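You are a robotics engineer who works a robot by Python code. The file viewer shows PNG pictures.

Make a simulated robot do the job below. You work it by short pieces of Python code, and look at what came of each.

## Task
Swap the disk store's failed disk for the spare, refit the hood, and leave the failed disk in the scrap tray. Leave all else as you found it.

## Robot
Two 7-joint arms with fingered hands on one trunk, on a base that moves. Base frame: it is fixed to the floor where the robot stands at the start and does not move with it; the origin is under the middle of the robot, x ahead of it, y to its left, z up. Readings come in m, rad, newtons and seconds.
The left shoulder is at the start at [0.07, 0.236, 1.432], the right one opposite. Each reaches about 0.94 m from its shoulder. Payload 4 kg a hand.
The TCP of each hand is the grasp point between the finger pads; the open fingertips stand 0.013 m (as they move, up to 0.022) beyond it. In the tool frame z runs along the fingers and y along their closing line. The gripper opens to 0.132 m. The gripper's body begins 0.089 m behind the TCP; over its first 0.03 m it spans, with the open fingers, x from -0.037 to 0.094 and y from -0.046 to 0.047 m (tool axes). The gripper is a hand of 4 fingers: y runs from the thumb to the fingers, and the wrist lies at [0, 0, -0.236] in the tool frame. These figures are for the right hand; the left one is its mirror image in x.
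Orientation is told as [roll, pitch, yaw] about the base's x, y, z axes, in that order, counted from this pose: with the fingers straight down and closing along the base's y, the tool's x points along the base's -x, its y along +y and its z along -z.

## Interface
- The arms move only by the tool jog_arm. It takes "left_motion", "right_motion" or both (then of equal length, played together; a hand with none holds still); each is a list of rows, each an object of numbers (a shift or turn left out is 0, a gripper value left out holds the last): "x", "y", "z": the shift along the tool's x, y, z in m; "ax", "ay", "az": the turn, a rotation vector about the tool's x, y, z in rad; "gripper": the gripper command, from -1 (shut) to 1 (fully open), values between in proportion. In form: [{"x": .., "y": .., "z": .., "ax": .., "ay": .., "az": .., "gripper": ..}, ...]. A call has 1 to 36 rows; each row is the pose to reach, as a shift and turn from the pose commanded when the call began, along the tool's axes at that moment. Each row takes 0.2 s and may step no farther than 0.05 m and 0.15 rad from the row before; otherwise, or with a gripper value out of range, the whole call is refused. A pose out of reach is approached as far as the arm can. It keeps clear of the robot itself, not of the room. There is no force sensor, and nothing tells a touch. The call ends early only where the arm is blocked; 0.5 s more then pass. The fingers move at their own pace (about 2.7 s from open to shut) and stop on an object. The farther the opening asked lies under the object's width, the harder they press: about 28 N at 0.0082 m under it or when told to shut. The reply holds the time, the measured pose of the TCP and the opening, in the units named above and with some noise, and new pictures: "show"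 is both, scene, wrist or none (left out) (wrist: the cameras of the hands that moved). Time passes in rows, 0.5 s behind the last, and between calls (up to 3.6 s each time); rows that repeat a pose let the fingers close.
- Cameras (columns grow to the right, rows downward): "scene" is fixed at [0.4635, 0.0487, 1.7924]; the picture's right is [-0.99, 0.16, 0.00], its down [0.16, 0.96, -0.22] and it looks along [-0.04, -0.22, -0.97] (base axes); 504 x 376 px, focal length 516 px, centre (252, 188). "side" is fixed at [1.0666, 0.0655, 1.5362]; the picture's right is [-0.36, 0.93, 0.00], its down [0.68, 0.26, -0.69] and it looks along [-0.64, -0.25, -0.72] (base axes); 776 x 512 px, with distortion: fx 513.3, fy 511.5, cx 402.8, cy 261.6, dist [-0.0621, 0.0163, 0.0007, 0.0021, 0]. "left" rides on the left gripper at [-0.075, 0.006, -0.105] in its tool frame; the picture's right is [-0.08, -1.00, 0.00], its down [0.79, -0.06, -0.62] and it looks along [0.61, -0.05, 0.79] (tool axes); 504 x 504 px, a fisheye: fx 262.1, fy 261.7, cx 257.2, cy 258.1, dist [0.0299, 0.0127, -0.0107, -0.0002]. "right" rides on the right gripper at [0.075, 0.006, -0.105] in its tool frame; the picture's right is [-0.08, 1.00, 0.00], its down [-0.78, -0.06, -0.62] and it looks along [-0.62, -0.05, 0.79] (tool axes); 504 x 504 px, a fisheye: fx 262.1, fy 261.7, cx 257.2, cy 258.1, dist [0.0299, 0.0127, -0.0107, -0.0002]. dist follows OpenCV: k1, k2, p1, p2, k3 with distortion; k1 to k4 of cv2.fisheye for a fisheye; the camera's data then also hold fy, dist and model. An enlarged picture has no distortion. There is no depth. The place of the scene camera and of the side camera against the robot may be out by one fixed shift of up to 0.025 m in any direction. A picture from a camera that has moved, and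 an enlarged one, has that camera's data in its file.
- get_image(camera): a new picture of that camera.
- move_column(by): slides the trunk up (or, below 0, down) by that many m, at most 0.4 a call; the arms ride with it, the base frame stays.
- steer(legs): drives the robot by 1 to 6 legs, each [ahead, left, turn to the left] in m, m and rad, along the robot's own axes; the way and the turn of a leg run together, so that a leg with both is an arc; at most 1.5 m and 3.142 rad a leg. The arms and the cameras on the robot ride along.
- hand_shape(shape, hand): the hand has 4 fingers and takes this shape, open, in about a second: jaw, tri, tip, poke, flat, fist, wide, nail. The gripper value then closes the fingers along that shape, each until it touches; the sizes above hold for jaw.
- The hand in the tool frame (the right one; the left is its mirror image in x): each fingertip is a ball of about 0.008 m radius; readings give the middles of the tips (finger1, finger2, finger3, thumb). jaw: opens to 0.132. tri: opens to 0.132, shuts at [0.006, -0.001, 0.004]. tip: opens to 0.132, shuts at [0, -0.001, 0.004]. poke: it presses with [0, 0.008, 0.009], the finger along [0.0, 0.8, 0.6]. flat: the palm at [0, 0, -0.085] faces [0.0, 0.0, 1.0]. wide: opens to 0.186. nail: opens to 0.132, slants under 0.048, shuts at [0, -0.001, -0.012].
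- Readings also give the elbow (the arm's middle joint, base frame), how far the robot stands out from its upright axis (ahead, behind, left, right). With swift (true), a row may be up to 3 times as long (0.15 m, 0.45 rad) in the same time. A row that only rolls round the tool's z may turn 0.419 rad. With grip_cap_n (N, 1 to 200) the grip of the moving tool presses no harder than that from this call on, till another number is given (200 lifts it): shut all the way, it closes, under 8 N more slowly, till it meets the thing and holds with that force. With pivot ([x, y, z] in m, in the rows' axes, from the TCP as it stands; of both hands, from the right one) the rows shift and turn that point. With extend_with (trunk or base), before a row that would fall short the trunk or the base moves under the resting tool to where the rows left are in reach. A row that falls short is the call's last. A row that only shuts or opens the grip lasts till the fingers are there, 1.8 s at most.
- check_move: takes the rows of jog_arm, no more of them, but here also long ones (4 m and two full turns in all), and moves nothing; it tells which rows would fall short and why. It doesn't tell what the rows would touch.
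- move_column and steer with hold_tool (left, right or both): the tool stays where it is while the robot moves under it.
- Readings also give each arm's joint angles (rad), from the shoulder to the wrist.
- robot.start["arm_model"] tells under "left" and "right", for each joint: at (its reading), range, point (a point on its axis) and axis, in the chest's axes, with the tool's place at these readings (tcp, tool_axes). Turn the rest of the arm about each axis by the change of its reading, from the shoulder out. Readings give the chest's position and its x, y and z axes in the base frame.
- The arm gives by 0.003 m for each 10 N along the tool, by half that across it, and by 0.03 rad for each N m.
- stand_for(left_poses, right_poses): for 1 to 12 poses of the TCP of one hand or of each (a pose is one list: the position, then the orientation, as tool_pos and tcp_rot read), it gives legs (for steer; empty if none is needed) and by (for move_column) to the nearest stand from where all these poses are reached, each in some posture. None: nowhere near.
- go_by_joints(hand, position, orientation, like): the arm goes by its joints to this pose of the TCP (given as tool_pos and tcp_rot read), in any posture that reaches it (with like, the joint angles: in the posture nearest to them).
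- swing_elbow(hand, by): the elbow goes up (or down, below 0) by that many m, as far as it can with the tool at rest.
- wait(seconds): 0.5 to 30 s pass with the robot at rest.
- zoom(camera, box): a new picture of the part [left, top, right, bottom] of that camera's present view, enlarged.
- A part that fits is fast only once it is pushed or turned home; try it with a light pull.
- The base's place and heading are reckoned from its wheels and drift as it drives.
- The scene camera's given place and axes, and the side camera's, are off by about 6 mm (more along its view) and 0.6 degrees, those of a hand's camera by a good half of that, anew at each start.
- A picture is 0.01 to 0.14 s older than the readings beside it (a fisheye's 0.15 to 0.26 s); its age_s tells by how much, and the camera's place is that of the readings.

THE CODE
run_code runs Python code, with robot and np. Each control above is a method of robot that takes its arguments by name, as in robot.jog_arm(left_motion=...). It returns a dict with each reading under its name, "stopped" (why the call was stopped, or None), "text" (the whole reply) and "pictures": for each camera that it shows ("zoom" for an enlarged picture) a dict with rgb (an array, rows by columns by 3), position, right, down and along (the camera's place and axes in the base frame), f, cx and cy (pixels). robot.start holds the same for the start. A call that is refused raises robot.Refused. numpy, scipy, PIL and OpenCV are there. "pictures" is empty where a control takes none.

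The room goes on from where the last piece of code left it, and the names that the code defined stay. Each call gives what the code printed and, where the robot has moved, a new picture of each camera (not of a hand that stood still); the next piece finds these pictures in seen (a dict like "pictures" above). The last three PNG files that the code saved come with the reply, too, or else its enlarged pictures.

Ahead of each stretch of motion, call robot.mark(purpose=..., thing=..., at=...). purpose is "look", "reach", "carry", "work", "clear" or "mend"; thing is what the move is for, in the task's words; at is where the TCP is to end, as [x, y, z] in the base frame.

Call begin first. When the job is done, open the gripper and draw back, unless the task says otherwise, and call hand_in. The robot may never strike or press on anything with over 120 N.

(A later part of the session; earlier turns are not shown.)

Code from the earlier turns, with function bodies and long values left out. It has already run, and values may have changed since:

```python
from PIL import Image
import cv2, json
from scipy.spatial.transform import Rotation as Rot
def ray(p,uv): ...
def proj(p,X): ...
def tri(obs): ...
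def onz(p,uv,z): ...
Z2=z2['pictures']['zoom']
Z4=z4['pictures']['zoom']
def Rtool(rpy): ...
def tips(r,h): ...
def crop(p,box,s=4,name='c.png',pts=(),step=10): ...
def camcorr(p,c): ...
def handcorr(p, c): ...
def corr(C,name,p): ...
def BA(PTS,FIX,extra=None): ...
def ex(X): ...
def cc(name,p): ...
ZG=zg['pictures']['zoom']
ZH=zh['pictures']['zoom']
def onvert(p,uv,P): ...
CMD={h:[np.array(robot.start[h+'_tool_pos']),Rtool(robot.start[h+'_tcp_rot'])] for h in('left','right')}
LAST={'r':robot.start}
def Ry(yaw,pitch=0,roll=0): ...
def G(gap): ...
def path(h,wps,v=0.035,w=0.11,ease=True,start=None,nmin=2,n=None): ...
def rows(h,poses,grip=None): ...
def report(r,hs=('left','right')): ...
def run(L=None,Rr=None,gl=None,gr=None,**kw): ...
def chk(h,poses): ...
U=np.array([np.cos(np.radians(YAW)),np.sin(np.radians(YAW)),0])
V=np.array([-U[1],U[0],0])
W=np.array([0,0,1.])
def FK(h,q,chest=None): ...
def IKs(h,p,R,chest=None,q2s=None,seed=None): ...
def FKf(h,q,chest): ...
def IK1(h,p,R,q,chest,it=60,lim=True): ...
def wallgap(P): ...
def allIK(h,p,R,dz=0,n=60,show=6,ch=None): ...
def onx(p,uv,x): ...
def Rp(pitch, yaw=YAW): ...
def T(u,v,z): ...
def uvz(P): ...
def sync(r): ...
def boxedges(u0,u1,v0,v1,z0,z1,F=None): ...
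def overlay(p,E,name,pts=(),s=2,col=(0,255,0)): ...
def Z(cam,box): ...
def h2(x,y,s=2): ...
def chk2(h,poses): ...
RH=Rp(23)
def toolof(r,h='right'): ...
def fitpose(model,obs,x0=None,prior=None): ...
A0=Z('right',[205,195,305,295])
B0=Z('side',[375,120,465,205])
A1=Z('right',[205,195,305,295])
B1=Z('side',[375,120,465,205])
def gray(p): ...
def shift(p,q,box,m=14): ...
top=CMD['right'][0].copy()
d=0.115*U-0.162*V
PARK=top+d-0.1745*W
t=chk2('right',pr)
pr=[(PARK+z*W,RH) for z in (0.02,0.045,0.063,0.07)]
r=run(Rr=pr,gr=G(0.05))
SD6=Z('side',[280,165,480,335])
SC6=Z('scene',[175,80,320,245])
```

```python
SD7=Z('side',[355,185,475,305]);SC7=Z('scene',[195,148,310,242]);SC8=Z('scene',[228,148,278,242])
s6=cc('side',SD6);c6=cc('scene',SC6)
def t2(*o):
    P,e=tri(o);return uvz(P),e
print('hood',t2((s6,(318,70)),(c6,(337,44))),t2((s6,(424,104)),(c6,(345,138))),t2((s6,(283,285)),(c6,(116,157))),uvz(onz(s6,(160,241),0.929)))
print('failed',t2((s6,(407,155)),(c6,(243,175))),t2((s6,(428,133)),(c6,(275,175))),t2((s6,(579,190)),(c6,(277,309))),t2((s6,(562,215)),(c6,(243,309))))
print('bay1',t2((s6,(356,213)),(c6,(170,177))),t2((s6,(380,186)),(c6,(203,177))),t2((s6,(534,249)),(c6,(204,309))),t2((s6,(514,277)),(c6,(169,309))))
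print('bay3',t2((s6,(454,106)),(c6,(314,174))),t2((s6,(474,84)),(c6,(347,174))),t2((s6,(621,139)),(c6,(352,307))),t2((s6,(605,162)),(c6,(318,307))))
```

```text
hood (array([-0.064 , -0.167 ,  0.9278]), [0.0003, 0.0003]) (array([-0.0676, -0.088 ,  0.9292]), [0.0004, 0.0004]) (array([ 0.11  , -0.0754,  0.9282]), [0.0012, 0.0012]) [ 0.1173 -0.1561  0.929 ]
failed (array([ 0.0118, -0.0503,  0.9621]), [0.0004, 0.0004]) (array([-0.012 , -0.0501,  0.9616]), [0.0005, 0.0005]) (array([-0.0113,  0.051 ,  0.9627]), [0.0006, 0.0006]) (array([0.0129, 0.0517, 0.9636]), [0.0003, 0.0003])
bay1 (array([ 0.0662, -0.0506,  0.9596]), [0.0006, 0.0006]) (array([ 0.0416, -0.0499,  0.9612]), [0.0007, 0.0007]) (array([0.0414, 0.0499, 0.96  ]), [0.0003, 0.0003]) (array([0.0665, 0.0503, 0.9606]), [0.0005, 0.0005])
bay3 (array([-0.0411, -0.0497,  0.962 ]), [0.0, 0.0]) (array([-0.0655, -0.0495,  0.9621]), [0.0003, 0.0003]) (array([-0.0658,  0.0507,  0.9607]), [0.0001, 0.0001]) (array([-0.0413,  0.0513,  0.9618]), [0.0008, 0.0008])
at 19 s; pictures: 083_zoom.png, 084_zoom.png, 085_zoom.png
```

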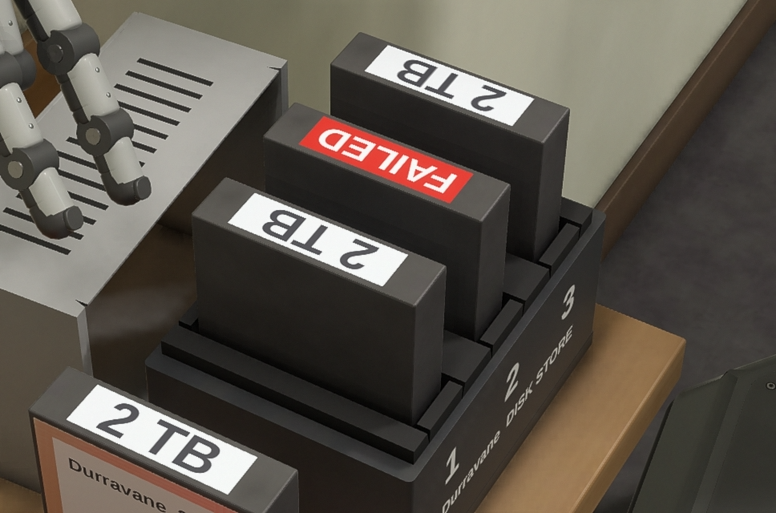

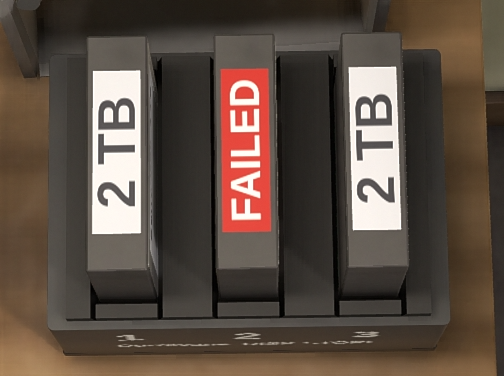

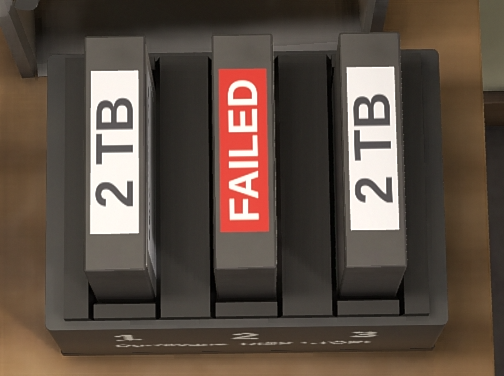

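```python
def Rax(axis,deg): return Rot.from_rotvec(np.array(axis,float)*np.radians(deg)).as_matrix()
# tray rim, from straight parts of the rim
g=cc('scene',ZG);hh=cc('side',ZH)
for a,b in [((124,68),(122,286)),((331,40),(290,45)),((357,315),(637,170)),((141,348),(499,445))]:
    print('tray',tri([(g,a),(hh,b)]))
for uv in [(124,100),(137,320),(336,70),(357,290),(160,62),(300,42),(170,347),(330,322)]: print(uv,onz(g,uv,0.837))
print('stand top',t2((cc('scene',Z4),(196,307)),(cc('side',Z2),(349,449))))
def feas(p,R,chest,seeds=([0.3,0.05,0,1.6,0,-1.7,-1.5],[0.3,0.05,0,1.6,0,-1.7,0],[0.3,0.05,0,1.6,0,-1.7,1.5])):
    for s in seeds:
        q,ok=IK1('right',np.array(p),R,s,chest)
        if ok and q[2]>-1.2: return np.round(q,2),round(wallgap(FKf('right',q,chest)[2][3]),2)
    return None
c0=np.array(LAST['r']['chest position'])
for pitch in(5,8,10,12): print(pitch,feas(T(0,0,0.936),Rp(pitch),c0),feas(T(0,0,1.028),Rp(pitch),c0))
for dx in(-0.1,-0.14,-0.18):
    for z in(0.936,1.03,1.09): print('back',dx,z,feas(T(0,0,z),Rp(0),c0+[dx,0,0]),feas(T(0,0,z),Rp(4),c0+[dx,0,0]))
for dx in(0.12,0.16,0.2):
    cx=c0+[dx,0,0]
    for tilt,p in((10,[0.738,-0.2,1.03]),(50,[0.738,-0.205,0.905]),(40,[0.738,-0.17,0.85])):
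        print('tray',dx,tilt,feas(p,Rp(tilt,-91),cx))
    for z,pp in((0.922,0),(0.97,0),(1.03,-10)): print('spare',dx,z,feas(T(0.165,0,z),Rp(pp,171),cx))
```

```text
tray (array([ 0.8017, -0.3103,  0.8353]), [0.0004, 0.0004])
tray (array([ 0.6726, -0.306 ,  0.8363]), [0.0001, 0.0001])
tray (array([ 0.6766, -0.1314,  0.8392]), [0.0006, 0.0006])
tray (array([ 0.8064, -0.1343,  0.8367]), [0.0002, 0.0002])
(124, 100) [ 0.8031 -0.2894  0.837 ]
(137, 320) [ 0.8072 -0.1512  0.837 ]
(336, 70) [ 0.6716 -0.2857  0.837 ]
(357, 290) [ 0.6752 -0.1463  0.837 ]
(160, 62) [ 0.7789 -0.31    0.837 ]
(300, 42) [ 0.6916 -0.3077  0.837 ]
(170, 347) [ 0.7892 -0.1316  0.837 ]
(330, 322) [ 0.6934 -0.1299  0.837 ]
stand top (array([0.1825, 0.0554, 0.8328]), [0.0004, 0.0004])
5 (array([ 0.14,  0.02,  0.15,  1.74,  0.  , -1.79, -1.57]), np.float64(0.27)) None
8 (array([ 0.1 ,  0.02,  0.15,  1.78,  0.  , -1.74, -1.57]), np.float64(0.27)) (array([ 0.19,  0.03,  0.15,  1.94,  0.  , -1.99, -1.57]), np.float64(0.27))
10 (array([ 0.08,  0.01,  0.15,  1.8 ,  0.01, -1.71, -1.57]), np.float64(0.27)) (array([ 0.17,  0.03,  0.15,  1.96,  0.01, -1.96, -1.57]), np.float64(0.27))
12 (array([ 0.06,  0.01,  0.15,  1.83,  0.01, -1.67, -1.57]), np.float64(0.27)) (array([ 0.15,  0.03,  0.15,  1.99,  0.01, -1.93, -1.57]), np.float64(0.27))
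back -0.1 0.936 (array([ 0.49,  0.06,  0.11,  1.26,  0.  , -1.75, -1.54]), np.float64(0.26)) (array([ 0.44,  0.05,  0.11,  1.33,  0.01, -1.7 , -1.54]), np.float64(0.26))
back -0.1 1.03 (array([ 0.55,  0.06,  0.11,  1.43, -0.01, -1.98, -1.53]), np.float64(0.26)) (array([ 0.5 ,  0.06,  0.11,  1.5 , -0.  , -1.94, -1.54]), np.float64(0.26))
back -0.1 1.09 None None
back -0.14 0.936 (array([ 0.63,  0.07,  0.09,  1.04,  0.01, -1.67, -1.54]), np.float64(0.26)) (array([ 0.57,  0.06,  0.09,  1.13,  0.01, -1.63, -1.53]), np.float64(0.26))
back -0.14 1.03 (array([ 0.67,  0.07,  0.09,  1.23, -0.  , -1.9 , -1.53]), np.float64(0.26)) (array([ 0.62,  0.07,  0.09,  1.32, -0.  , -1.87, -1.53]), np.float64(0.26))
back -0.14 1.09 None (array([ 0.68,  0.07,  0.09,  1.39, -0.01, -2.  , -1.52]), np.float64(0.26))
back -0.18 0.936 (array([ 0.8 ,  0.08,  0.08,  0.74,  0.01, -1.54, -1.53]), np.float64(0.26)) (array([ 0.72,  0.07,  0.08,  0.88,  0.01, -1.53, -1.53]), np.float64(0.26))
back -0.18 1.03 (array([ 0.81,  0.08,  0.08,  0.99,  0.  , -1.8 , -1.52]), np.float64(0.26)) (array([ 0.75,  0.08,  0.08,  1.1 ,  0.  , -1.78, -1.52]), np.float64(0.25))
back -0.18 1.09 (array([ 0.85,  0.08,  0.07,  1.08, -0.  , -1.93, -1.52]), np.float64(0.26)) (array([ 0.8 ,  0.08,  0.07,  1.18, -0.  , -1.91, -1.52]), np.float64(0.26))
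tray 0.12 10 (array([ 0.84,  0.17, -0.23,  0.91,  0.55, -1.77, -0.49]), np.float64(0.28))
tray 0.12 50 None
tray 0.12 40 None
spare 0.12 0.922 (array([ 0.35,  0.14, -0.05,  1.4 ,  0.69, -1.81,  1.04]), np.float64(0.26))
spare 0.12 0.97 (array([ 0.37,  0.21, -0.1 ,  1.51,  0.68, -1.95,  1.1 ]), np.float64(0.24))
spare 0.12 1.03 (array([ 0.31,  0.26, -0.1 ,  1.77,  0.66, -1.97,  1.17]), np.float64(0.23))
tray 0.16 10 (array([ 0.7 ,  0.23, -0.26,  1.17,  0.56, -1.9 , -0.47]), np.float64(0.26))
tray 0.16 50 (array([ 0.88, -0.01, -0.92,  0.28,  0.47, -1.43,  0.09]), np.float64(0.37))
tray 0.16 40 None
spare 0.16 0.922 (array([ 0.23,  0.17, -0.06,  1.57,  0.7 , -1.86,  1.07]), np.float64(0.25))
spare 0.16 0.97 (array([ 0.26,  0.24, -0.1 ,  1.67,  0.68, -1.99,  1.13]), np.float64(0.23))
spare 0.16 1.03 (array([ 0.2 ,  0.28, -0.08,  1.92,  0.65, -2.  ,  1.2 ]), np.float64(0.22))
tray 0.2 10 (array([ 0.58,  0.29, -0.27,  1.38,  0.56, -1.98, -0.43]), np.float64(0.24))
tray 0.2 50 (array([ 0.73,  0.19, -1.07,  0.73,  0.69, -1.67, -0.04]), np.float64(0.3))
tray 0.2 40 (array([ 0.69,  0.05, -0.79,  0.56,  0.65, -1.45, -0.07]), np.float64(0.34))
spare 0.2 0.922 (array([ 0.11,  0.2 , -0.05,  1.71,  0.7 , -1.89,  1.09]), np.float64(0.25))
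spare 0.2 0.97 (array([ 0.13,  0.21, -0.02,  1.83,  0.53, -2.01,  1.23]), np.float64(0.24))
spare 0.2 1.03 (array([ 0.08,  0.22,  0.02,  2.06,  0.48, -2.01,  1.29]), np.float64(0.23))
at 19 s; pictures: none, as the robot has not moved
```

```python
RD=Rp(12)
tipD=T(0.0003,0.0004,0.9315)
PD=tipD-RD[:,2]*0.005+0.0008*V
robot.mark(purpose='reach',thing='failed disk',at=[float(v) for v in PD])
pr=path('right',[(T(0.06,-0.09,1.012),Rp(19)),(T(0.005,-0.01,1.005),Rp(13)),(PD+0.045*W,RD)],v=0.028)
t=chk2('right',pr+[(PD,RD),(PD+0.092*W,RD)]);print(len(pr),t)
def DISK(u,dz=0,v=0.0003): return boxedges(u-.0125,u+.0125,v-.0505,v+.0505,0.8145+dz,0.9615+dz)
def look(E,pts=(),sdb=(345,150,495,310),scb=(180,120,325,250),rb=(60,60,450,400)):
    global LR,LS,LC
    LR=Z('right',rb);LS=Z('side',sdb);LC=Z('scene',scb)
    overlay(cc('right',LR),E,'a.png',pts);overlay(cc('side',LS),E,'b.png',pts,s=1);overlay(cc('scene',LC),E,'c.png',pts)
if 'every' in t:
    r=run(Rr=pr,gr=G(0.115))
    tp=tips(r,'right');print([uvz(x) for x in tp])
    look(DISK(0.0003)+DISK(-0.0535)+DISK(0.054),tp)
```

```text
10 every row is in reach
t 22.1 stopped None chest [-0.0731, 0.1495, 1.4326]
right pos [0.4356, -0.1542, 0.9822] rot [0.004, -0.211, -0.16] gap 0.1152 err [-0.0025  0.0009  0.0008] [ 0.0036 -0.0022 -0.0021] 
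   elbow [0.0506, -0.1199, 1.0908] q [0.075, 0.093, 0.037, 1.93, 0.295, -1.806, -1.728] 
   tips [[0.0238, 0.1028, -0.0126], [-0.0004, 0.0652, 0.0064], [-0.0232, 0.103, -0.0122], [-0.0004, -0.0669, 0.0033]]
[array([-0.029 ,  0.1045,  0.9899]), array([-0.0014,  0.0669,  0.9763]), array([0.017 , 0.1046, 0.9994]), array([-0.0024, -0.0652,  0.9788])]
at 22 s; pictures: scene, right, side, a.png, b.png, c.png
```

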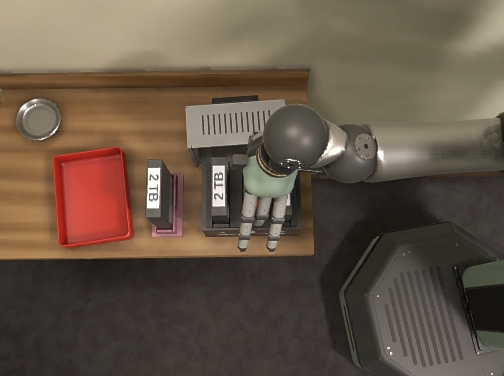

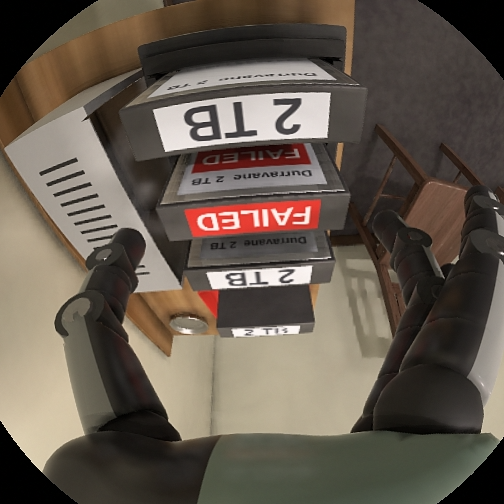

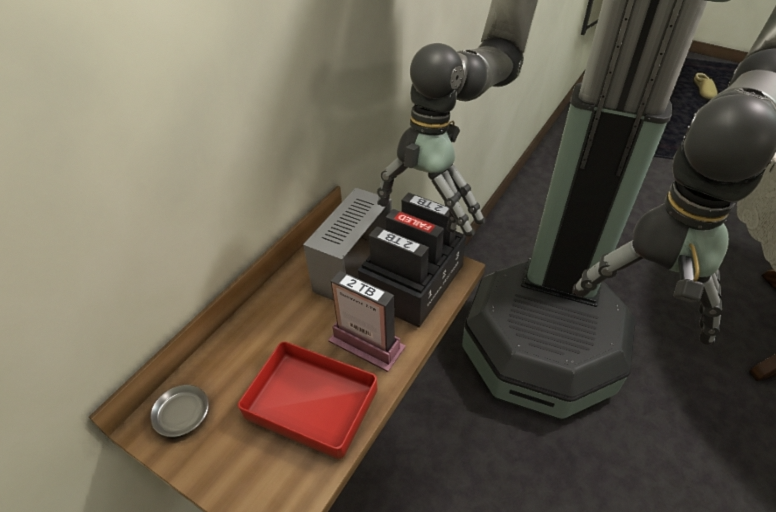

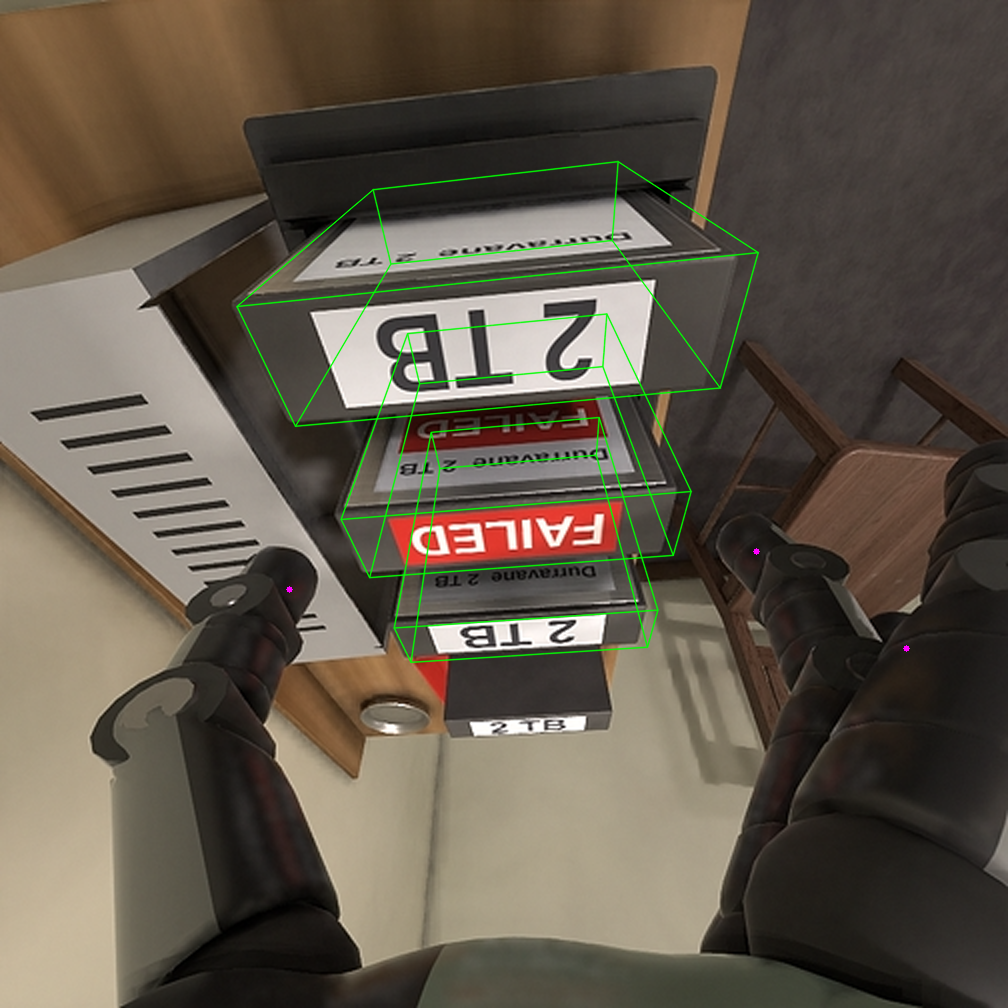

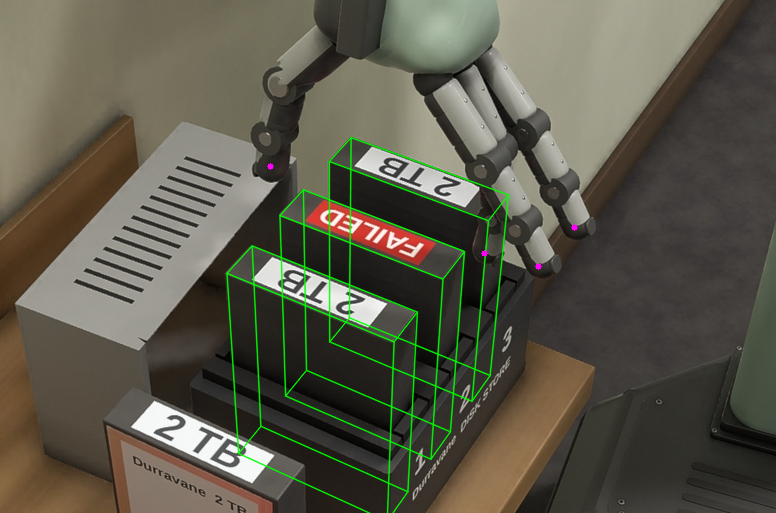

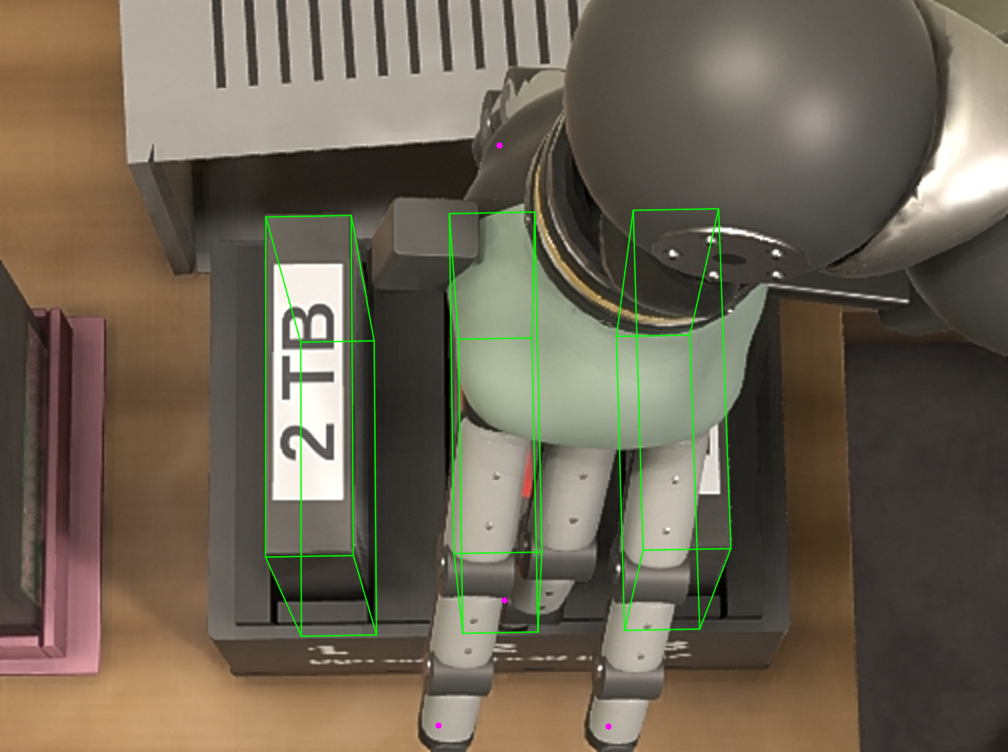

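```python
PD=PD+0.0015*U-0.0005*V
pr=[(PD+z*W,RD) for z in (0.036,0.022,0.009,0.002,0,0)]
r=run(Rr=pr,gr=[G(0.115)]*5+[-1])
tp=tips(r,'right');print([uvz(x) for x in tp])
look(DISK(0.0003),tp,sdb=(365,165,485,290))
G1=dict(r=r,LR=LR,LS=LS,LC=LC)
```

```text
t 25.3 stopped None chest [-0.0731, 0.149, 1.4326]
right pos [0.4385, -0.1557, 0.9367] rot [0.008, -0.211, -0.158] gap 0.0954 err [-0.001   0.0001  0.0003] [ 0.0075 -0.0028  0.0007] 
   elbow [0.0399, -0.1058, 1.0874] q [0.052, 0.045, 0.073, 1.836, 0.283, -1.681, -1.763] 
   tips [[0.024, 0.0931, -0.0056], [0.0002, 0.0554, 0.006], [-0.0234, 0.0927, -0.0042], [-0.0001, -0.0581, 0.0043]]
[array([-0.0249,  0.0938,  0.9379]), array([0.0008, 0.0561, 0.9312]), array([0.0217, 0.0933, 0.9464]), array([ 0.0008, -0.0574,  0.9321])]
at 25 s; pictures: scene, right, side, a.png, b.png, c.png
```

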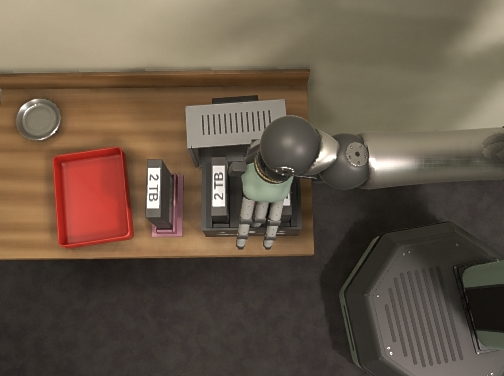

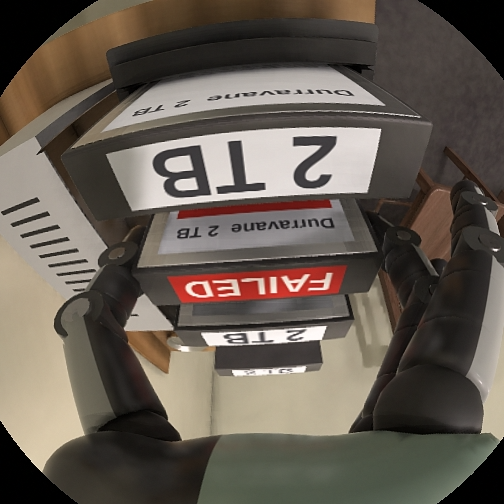

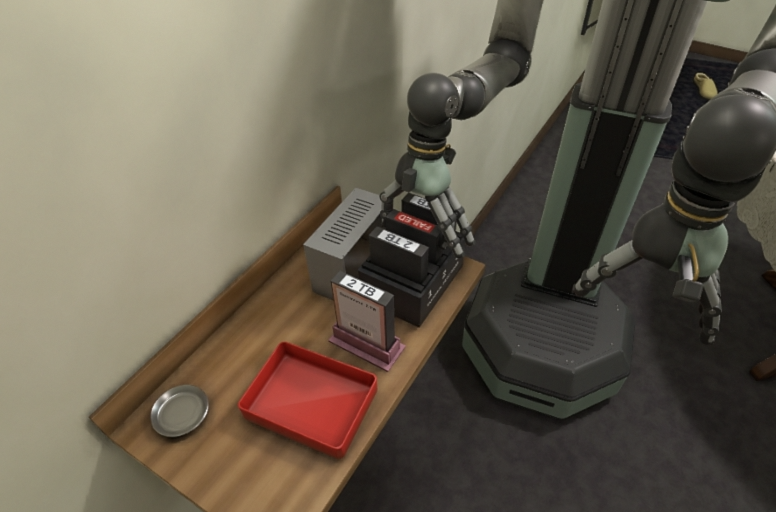

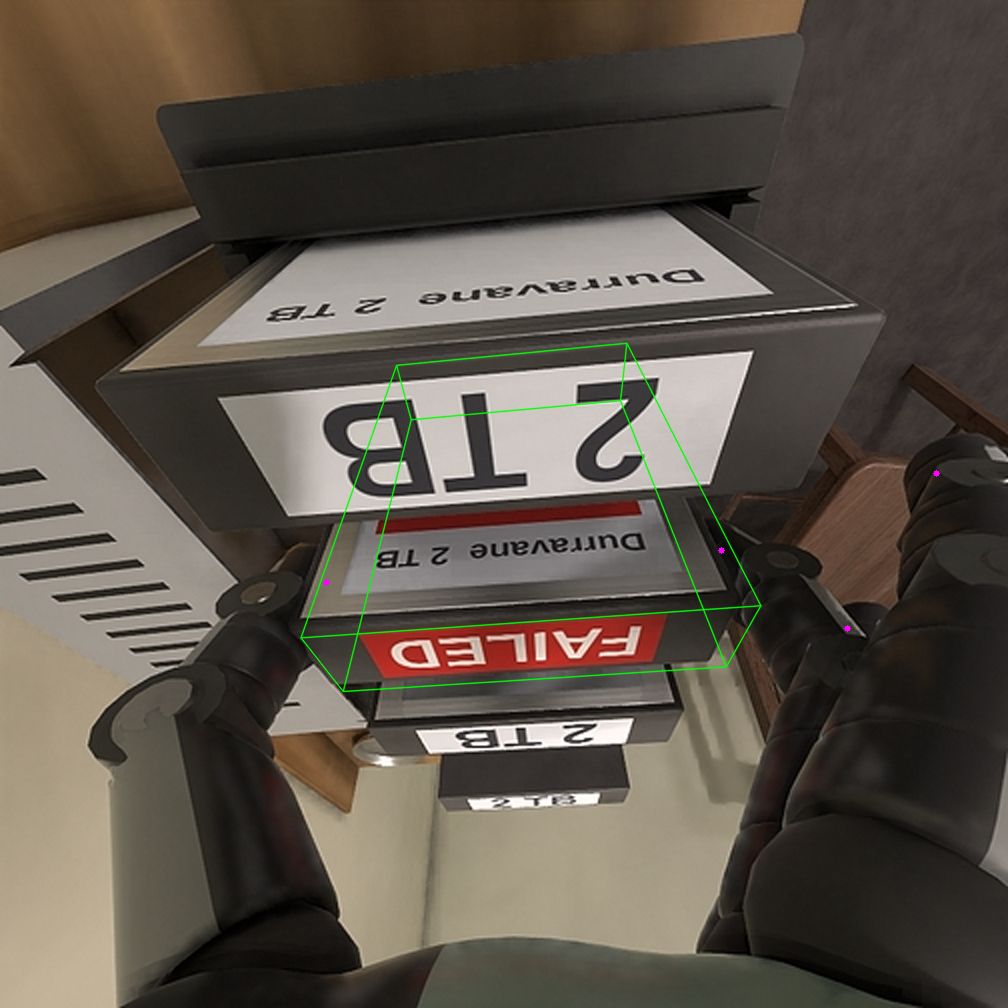

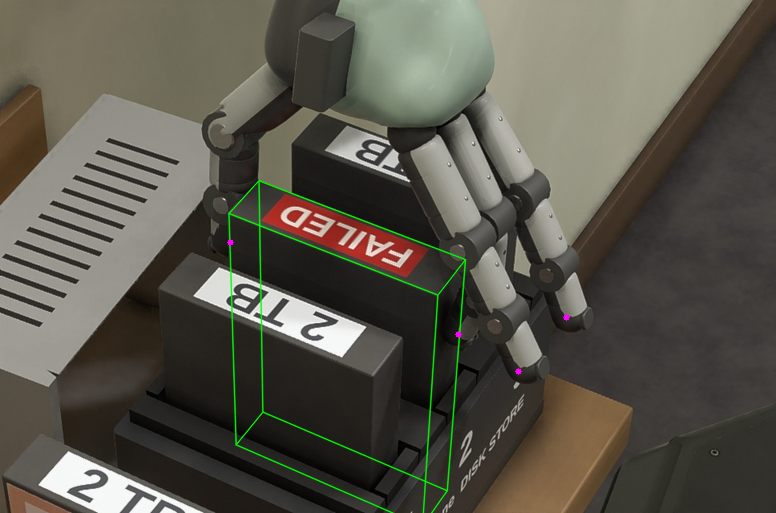

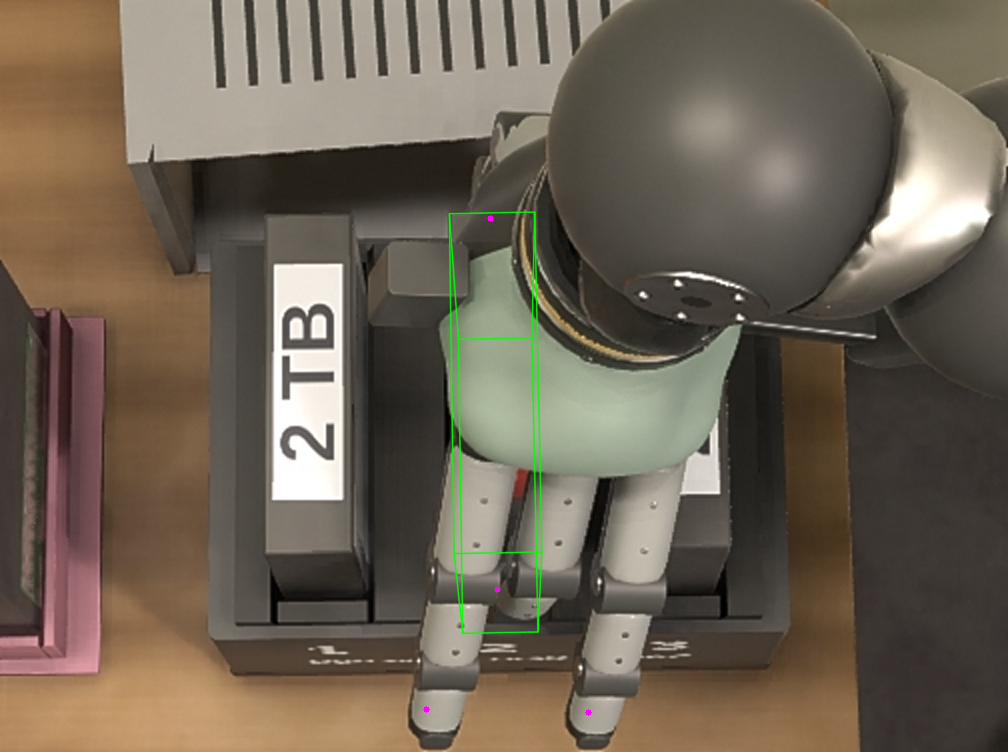

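```python
TRAYC=np.array([0.7393,-0.2197,0.80])
robot.mark(purpose='carry',thing='failed disk',at=[0.739,-0.175,0.85])
pr=[(PD+z*W,RD) for z in (0.003,0.007,0.012,0.018,0.025,0.03)]
r=run(Rr=pr)
tp=tips(r,'right');print([uvz(x) for x in tp])
dz=r['right_tool_pos'][2]-G1['r']['right_tool_pos'][2];print(dz)
look(DISK(0.0003,dz)+DISK(0.054),tp,sdb=(365,165,485,290))
```

```text
t 27.0 stopped None chest [-0.0736, 0.1481, 1.4324]
right pos [0.4384, -0.1563, 0.9669] rot [0.003, -0.209, -0.158] gap 0.0991 err [-0.0011 -0.0005  0.0005] [ 0.003  -0.     -0.0003] 
   elbow [0.0463, -0.1167, 1.0893] q [0.07, 0.077, 0.052, 1.897, 0.278, -1.766, -1.73] 
   tips [[0.0227, 0.0775, 0.0041], [0.0002, 0.0554, 0.006], [-0.0231, 0.0764, 0.004], [-0.0001, -0.0581, 0.0043]]
[array([-0.0215,  0.0776,  0.9584]), array([0.0009, 0.0555, 0.9612]), array([0.0232, 0.0765, 0.968 ]), array([ 0.0008, -0.058 ,  0.9625])]
0.030200000000000005
at 27 s; pictures: scene, right, side, a.png, b.png, c.png
```

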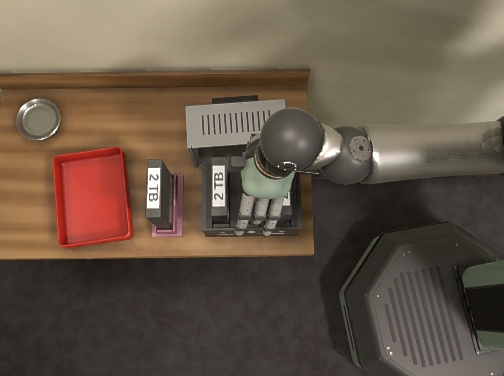

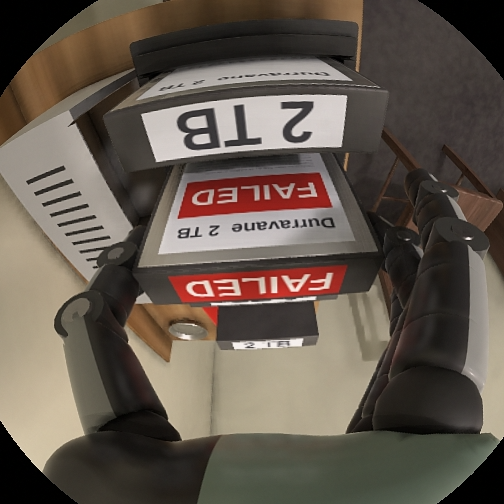

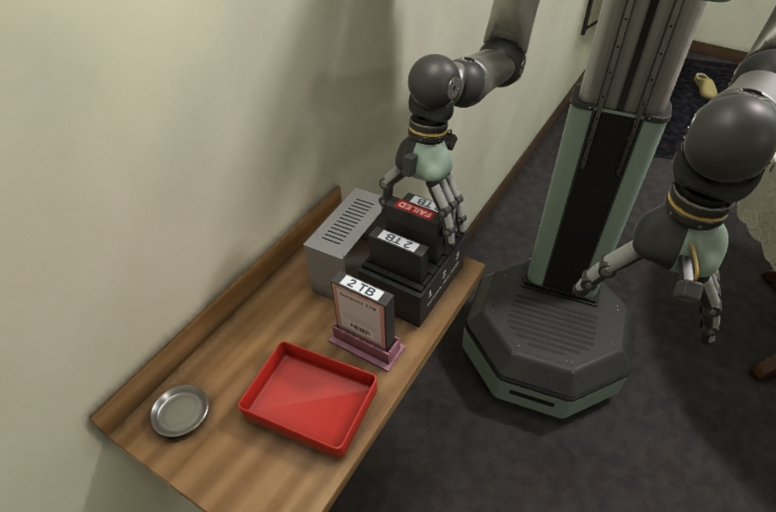

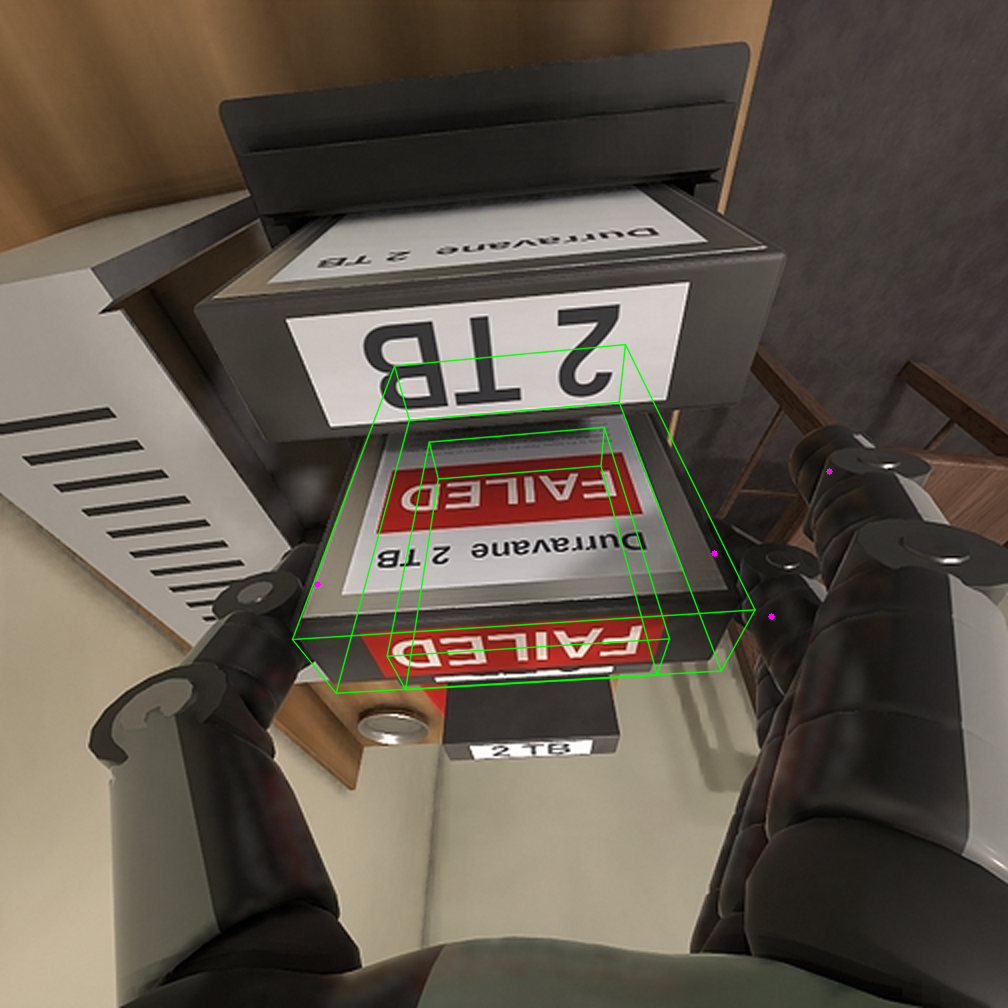

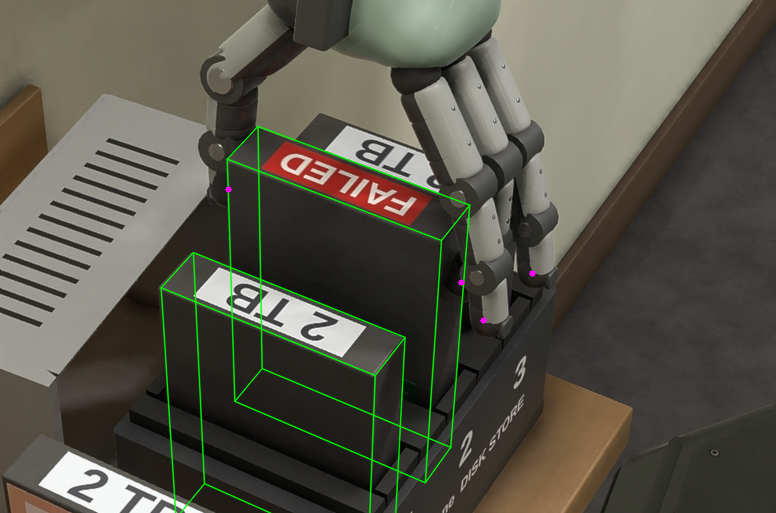

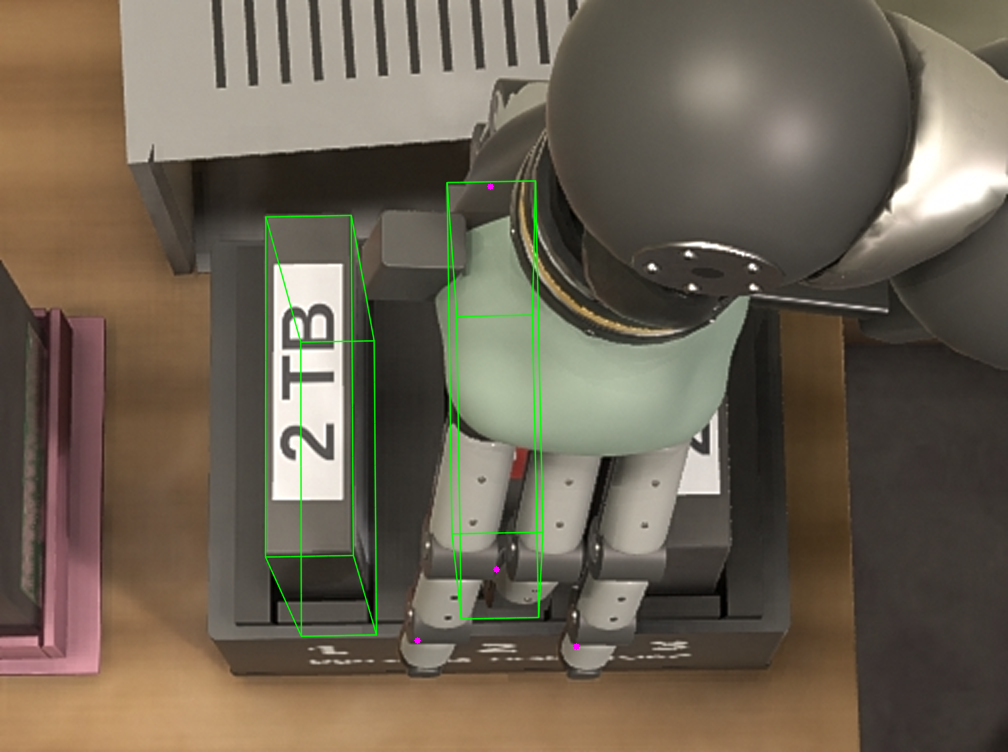

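```python
G2=dict(r=r,LR=LR,LS=LS,LC=LC)
pr=path('right',[(PD+0.088*W,RD),(PD+0.125*W+0.001*U,Rp(18)),(PD+0.165*W+0.004*U,Rp(23.5))],v=0.024)
t=chk2('right',pr);print(len(pr),t)
if 'every' in t:
    r=run(Rr=pr)
    tp=tips(r,'right');print([uvz(x) for x in tp])
    LR=Z('right',(60,60,450,400));LS=Z('side',(350,110,490,310));LC=Z('scene',(190,140,320,245))
    print('in-hand shift px',shift(G2['LR'],LR,(190,230,330,330)))
```

```text
8 every row is in reach
t 29.1 stopped None chest [-0.0736, 0.1479, 1.432]
right pos [0.4448, -0.1576, 1.1023] rot [0.003, -0.409, -0.159] gap 0.0991 err [ 0.0014 -0.0011  0.0009] [ 0.0029  0.0007 -0.0007] 
   elbow [0.0727, -0.1451, 1.0979] q [0.136, 0.169, 0.016, 2.197, 0.302, -1.941, -1.679] 
   tips [[0.0227, 0.0775, 0.0041], [0.0002, 0.0554, 0.006], [-0.0231, 0.0764, 0.004], [-0.0001, -0.0581, 0.0043]]
[array([-0.0128,  0.0773,  1.0897]), array([0.0086, 0.0552, 1.0969]), array([0.0292, 0.0762, 1.108 ]), array([ 0.0081, -0.0583,  1.0982])]
in-hand shift px (np.float32(0.050294165), np.float32(0.3750556), 0.7211434841156006)
at 29 s; pictures: scene, right, side, 104_zoom.png, 105_zoom.png, 106_zoom.png
```

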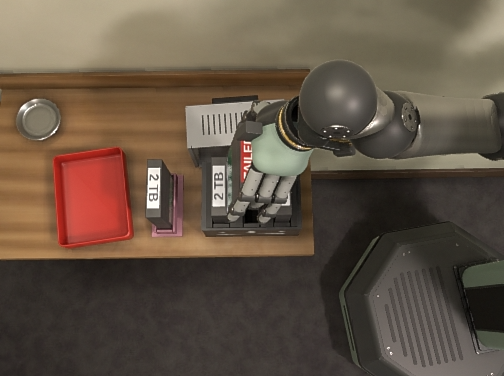

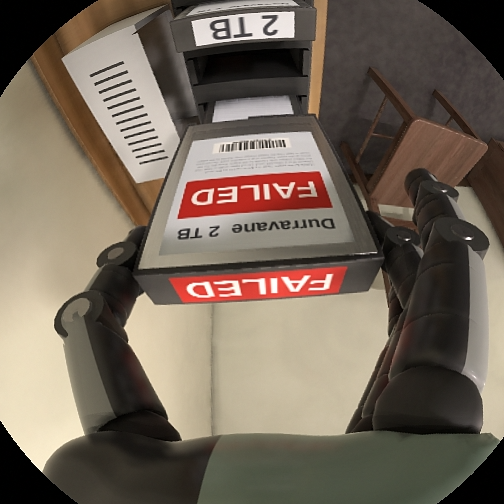

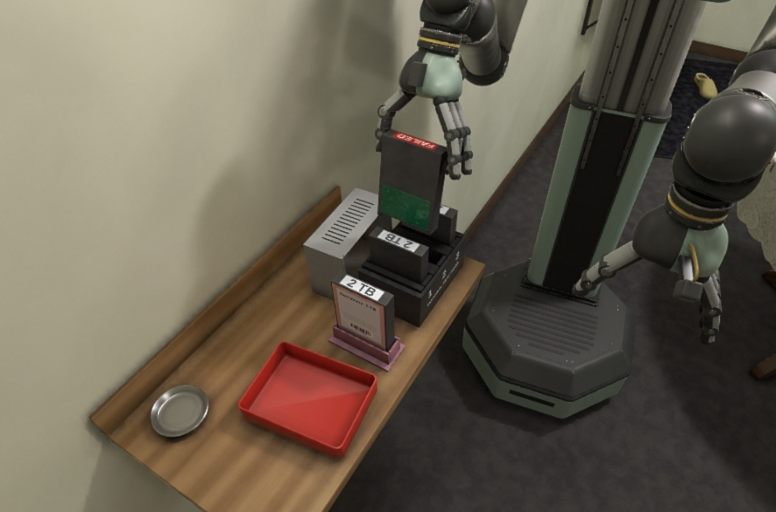

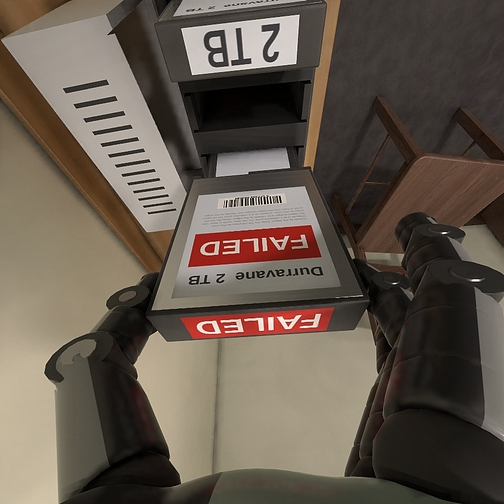

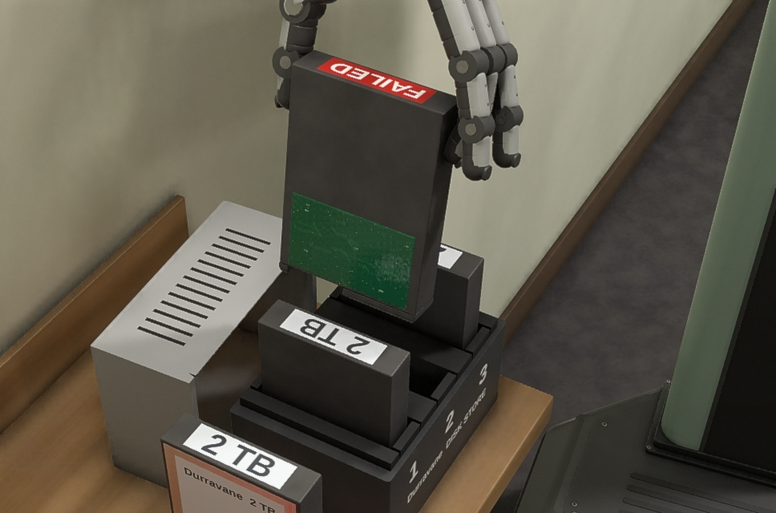

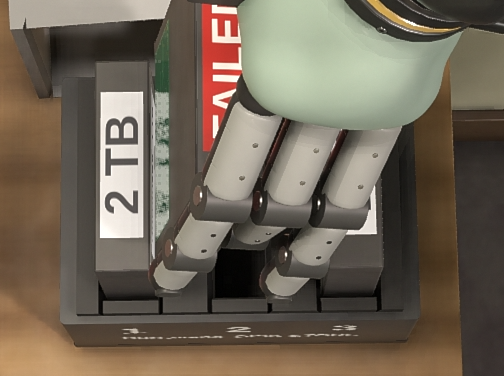

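```python
def inhand(r0,pts):  # world points at the reading r0 -> tool frame
    p,R=toolof(r0);return [R.T@(np.array(x)-p) for x in pts]
def world(r1,pts):
    p,R=toolof(r1);return [p+R@x for x in pts]
DE=[inhand(G1['r'],e) for e in DISK(0.0003)]
E=[world(r,e) for e in DE]
print('lowest',min(x[2] for e in E for x in e))
zs=Z('side',(370,190,470,290));overlay(cc('side',zs),E,'b.png',s=1)
zr=Z('right',(180,20,330,150))
im=np.clip((zr['rgb']/255.)**0.5*255,0,255).astype(np.uint8);Image.fromarray(cv2.resize(im,None,fx=2,fy=2)).save('a.png')
Image.fromarray(np.clip((zs['rgb']/255.)**0.55*255,0,255).astype(np.uint8)).save('c.png')
cx=np.array(r['chest position'])+[0.2,0,0]
for tilt,yw,p in((24,-25,[0.70,-0.185,1.085]),(28,-60,[0.735,-0.215,1.02]),(36,-89,[0.738,-0.228,0.965]),(40,-91,[0.738,-0.232,0.92]),(20,-91,[0.738,-0.185,0.853])):
    print(feas(p,Rp(tilt,yw),cx))
```

```text
lowest 0.9798910403860812
(array([ 0.25,  0.21, -0.  ,  1.96,  0.12, -1.84, -1.26]), np.float64(0.25))
(array([ 0.42,  0.44, -0.44,  1.62,  0.42, -1.76, -0.63]), np.float64(0.19))
(array([ 0.64,  0.4 , -0.8 ,  1.19,  0.63, -1.81, -0.2 ]), np.float64(0.22))
(array([ 0.66,  0.31, -0.85,  0.97,  0.68, -1.69, -0.17]), np.float64(0.25))
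(array([ 0.55,  0.11, -0.34,  0.88,  0.63, -1.45, -0.38]), np.float64(0.31))
at 29 s; pictures: b.png, a.png, c.png
```

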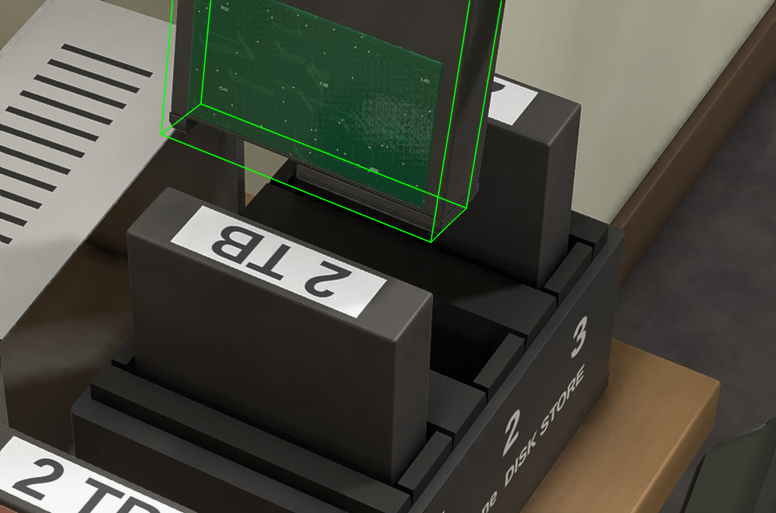

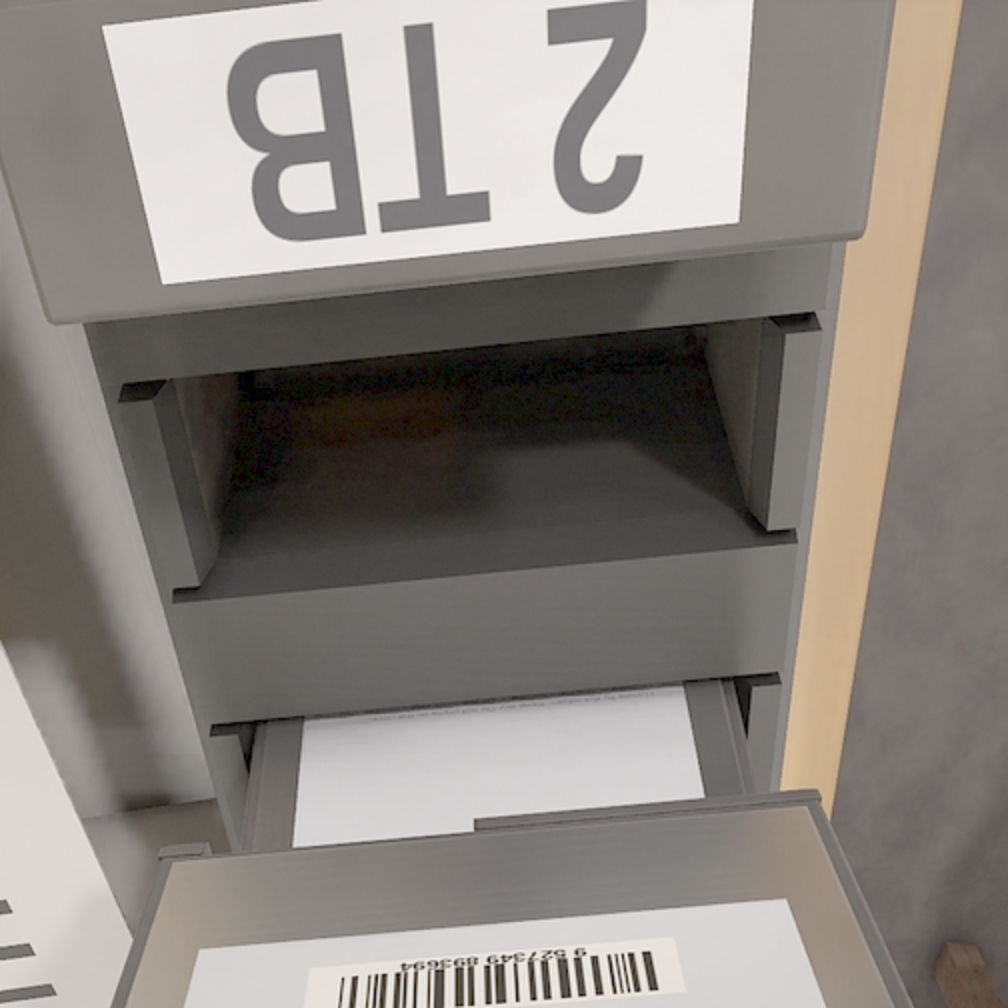

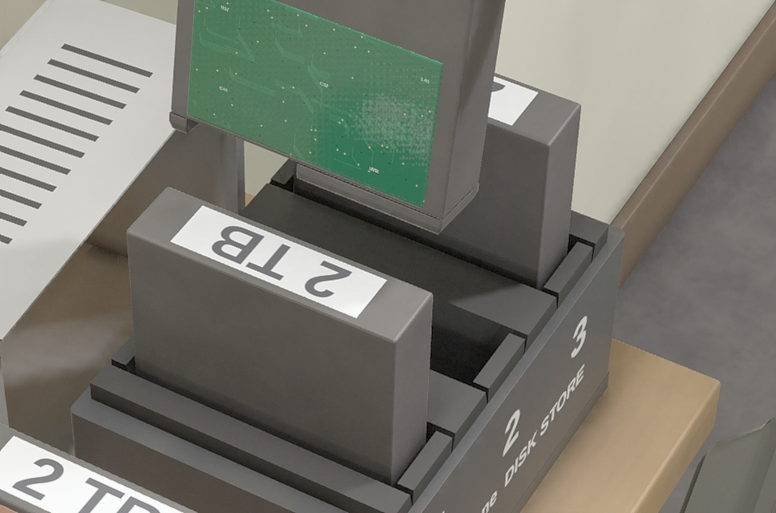

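```python
r_before=r
r=robot.steer(legs=[[0.2,0,0]])
print(r['text'][:1500])
dp=np.array(r['right_tool_pos'])-np.array(r_before['right_tool_pos']);print(dp)
sync(r)
E=[world(r,e) for e in DE];tp=tips(r,'right')
look(E+boxedges(.1515,.1765,-.0515,.0495,.803,.950),tp,sdb=(290,170,430,350),scb=(90,110,220,250))
```

```text
clock: 31.5
left_tool_pos: [0.785, 0.1954, 1.0665]
left_tcp_rot: [0.001, 0.002, -0.003]
left_finger_gap: 0.1317
left_shape: jaw
left_fingertips: [[-0.0229, 0.0738, 0.0051], [0.0002, 0.0732, 0.0054], [0.0235, 0.0746, 0.005], [-0.0005, -0.0764, 0.0039]]
left_joint angles: [0.794, -0.215, -0.236, 1.089, 0.063, -1.904, 1.829]
left_elbow: [0.4486, 0.3046, 1.2181]
right_tool_pos: [0.6384, -0.1573, 1.1014]
right_tcp_rot: [0.003, -0.407, -0.159]
right_finger_gap: 0.0991
right_shape: tip
right_fingertips: [[0.0227, 0.0775, 0.0041], [0.0002, 0.0554, 0.006], [-0.0231, 0.0764, 0.004], [-0.0001, -0.0581, 0.0043]]
right_joint angles: [0.136, 0.169, 0.014, 2.197, 0.3, -1.941, -1.677]
right_elbow: [0.2614, -0.1451, 1.0958]
trunk travel left (down, up): [-0.911, 0.029]
robot x, y, heading: [0.1122, 0.1494, -0.0]
stands out: [0.771, 0.288, 0.302, 0.382]
chest position: [0.1212, 0.147, 1.432]
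chest axes: [[1.0, -0.0007, -0.0046], [0.0007, 1.0, 0.0011], [0.0046, -0.0011, 1.0]]
[ 0.1936  0.0003 -0.0009]
at 31 s; pictures: scene, right, left, side, a.png, b.png, c.png
```

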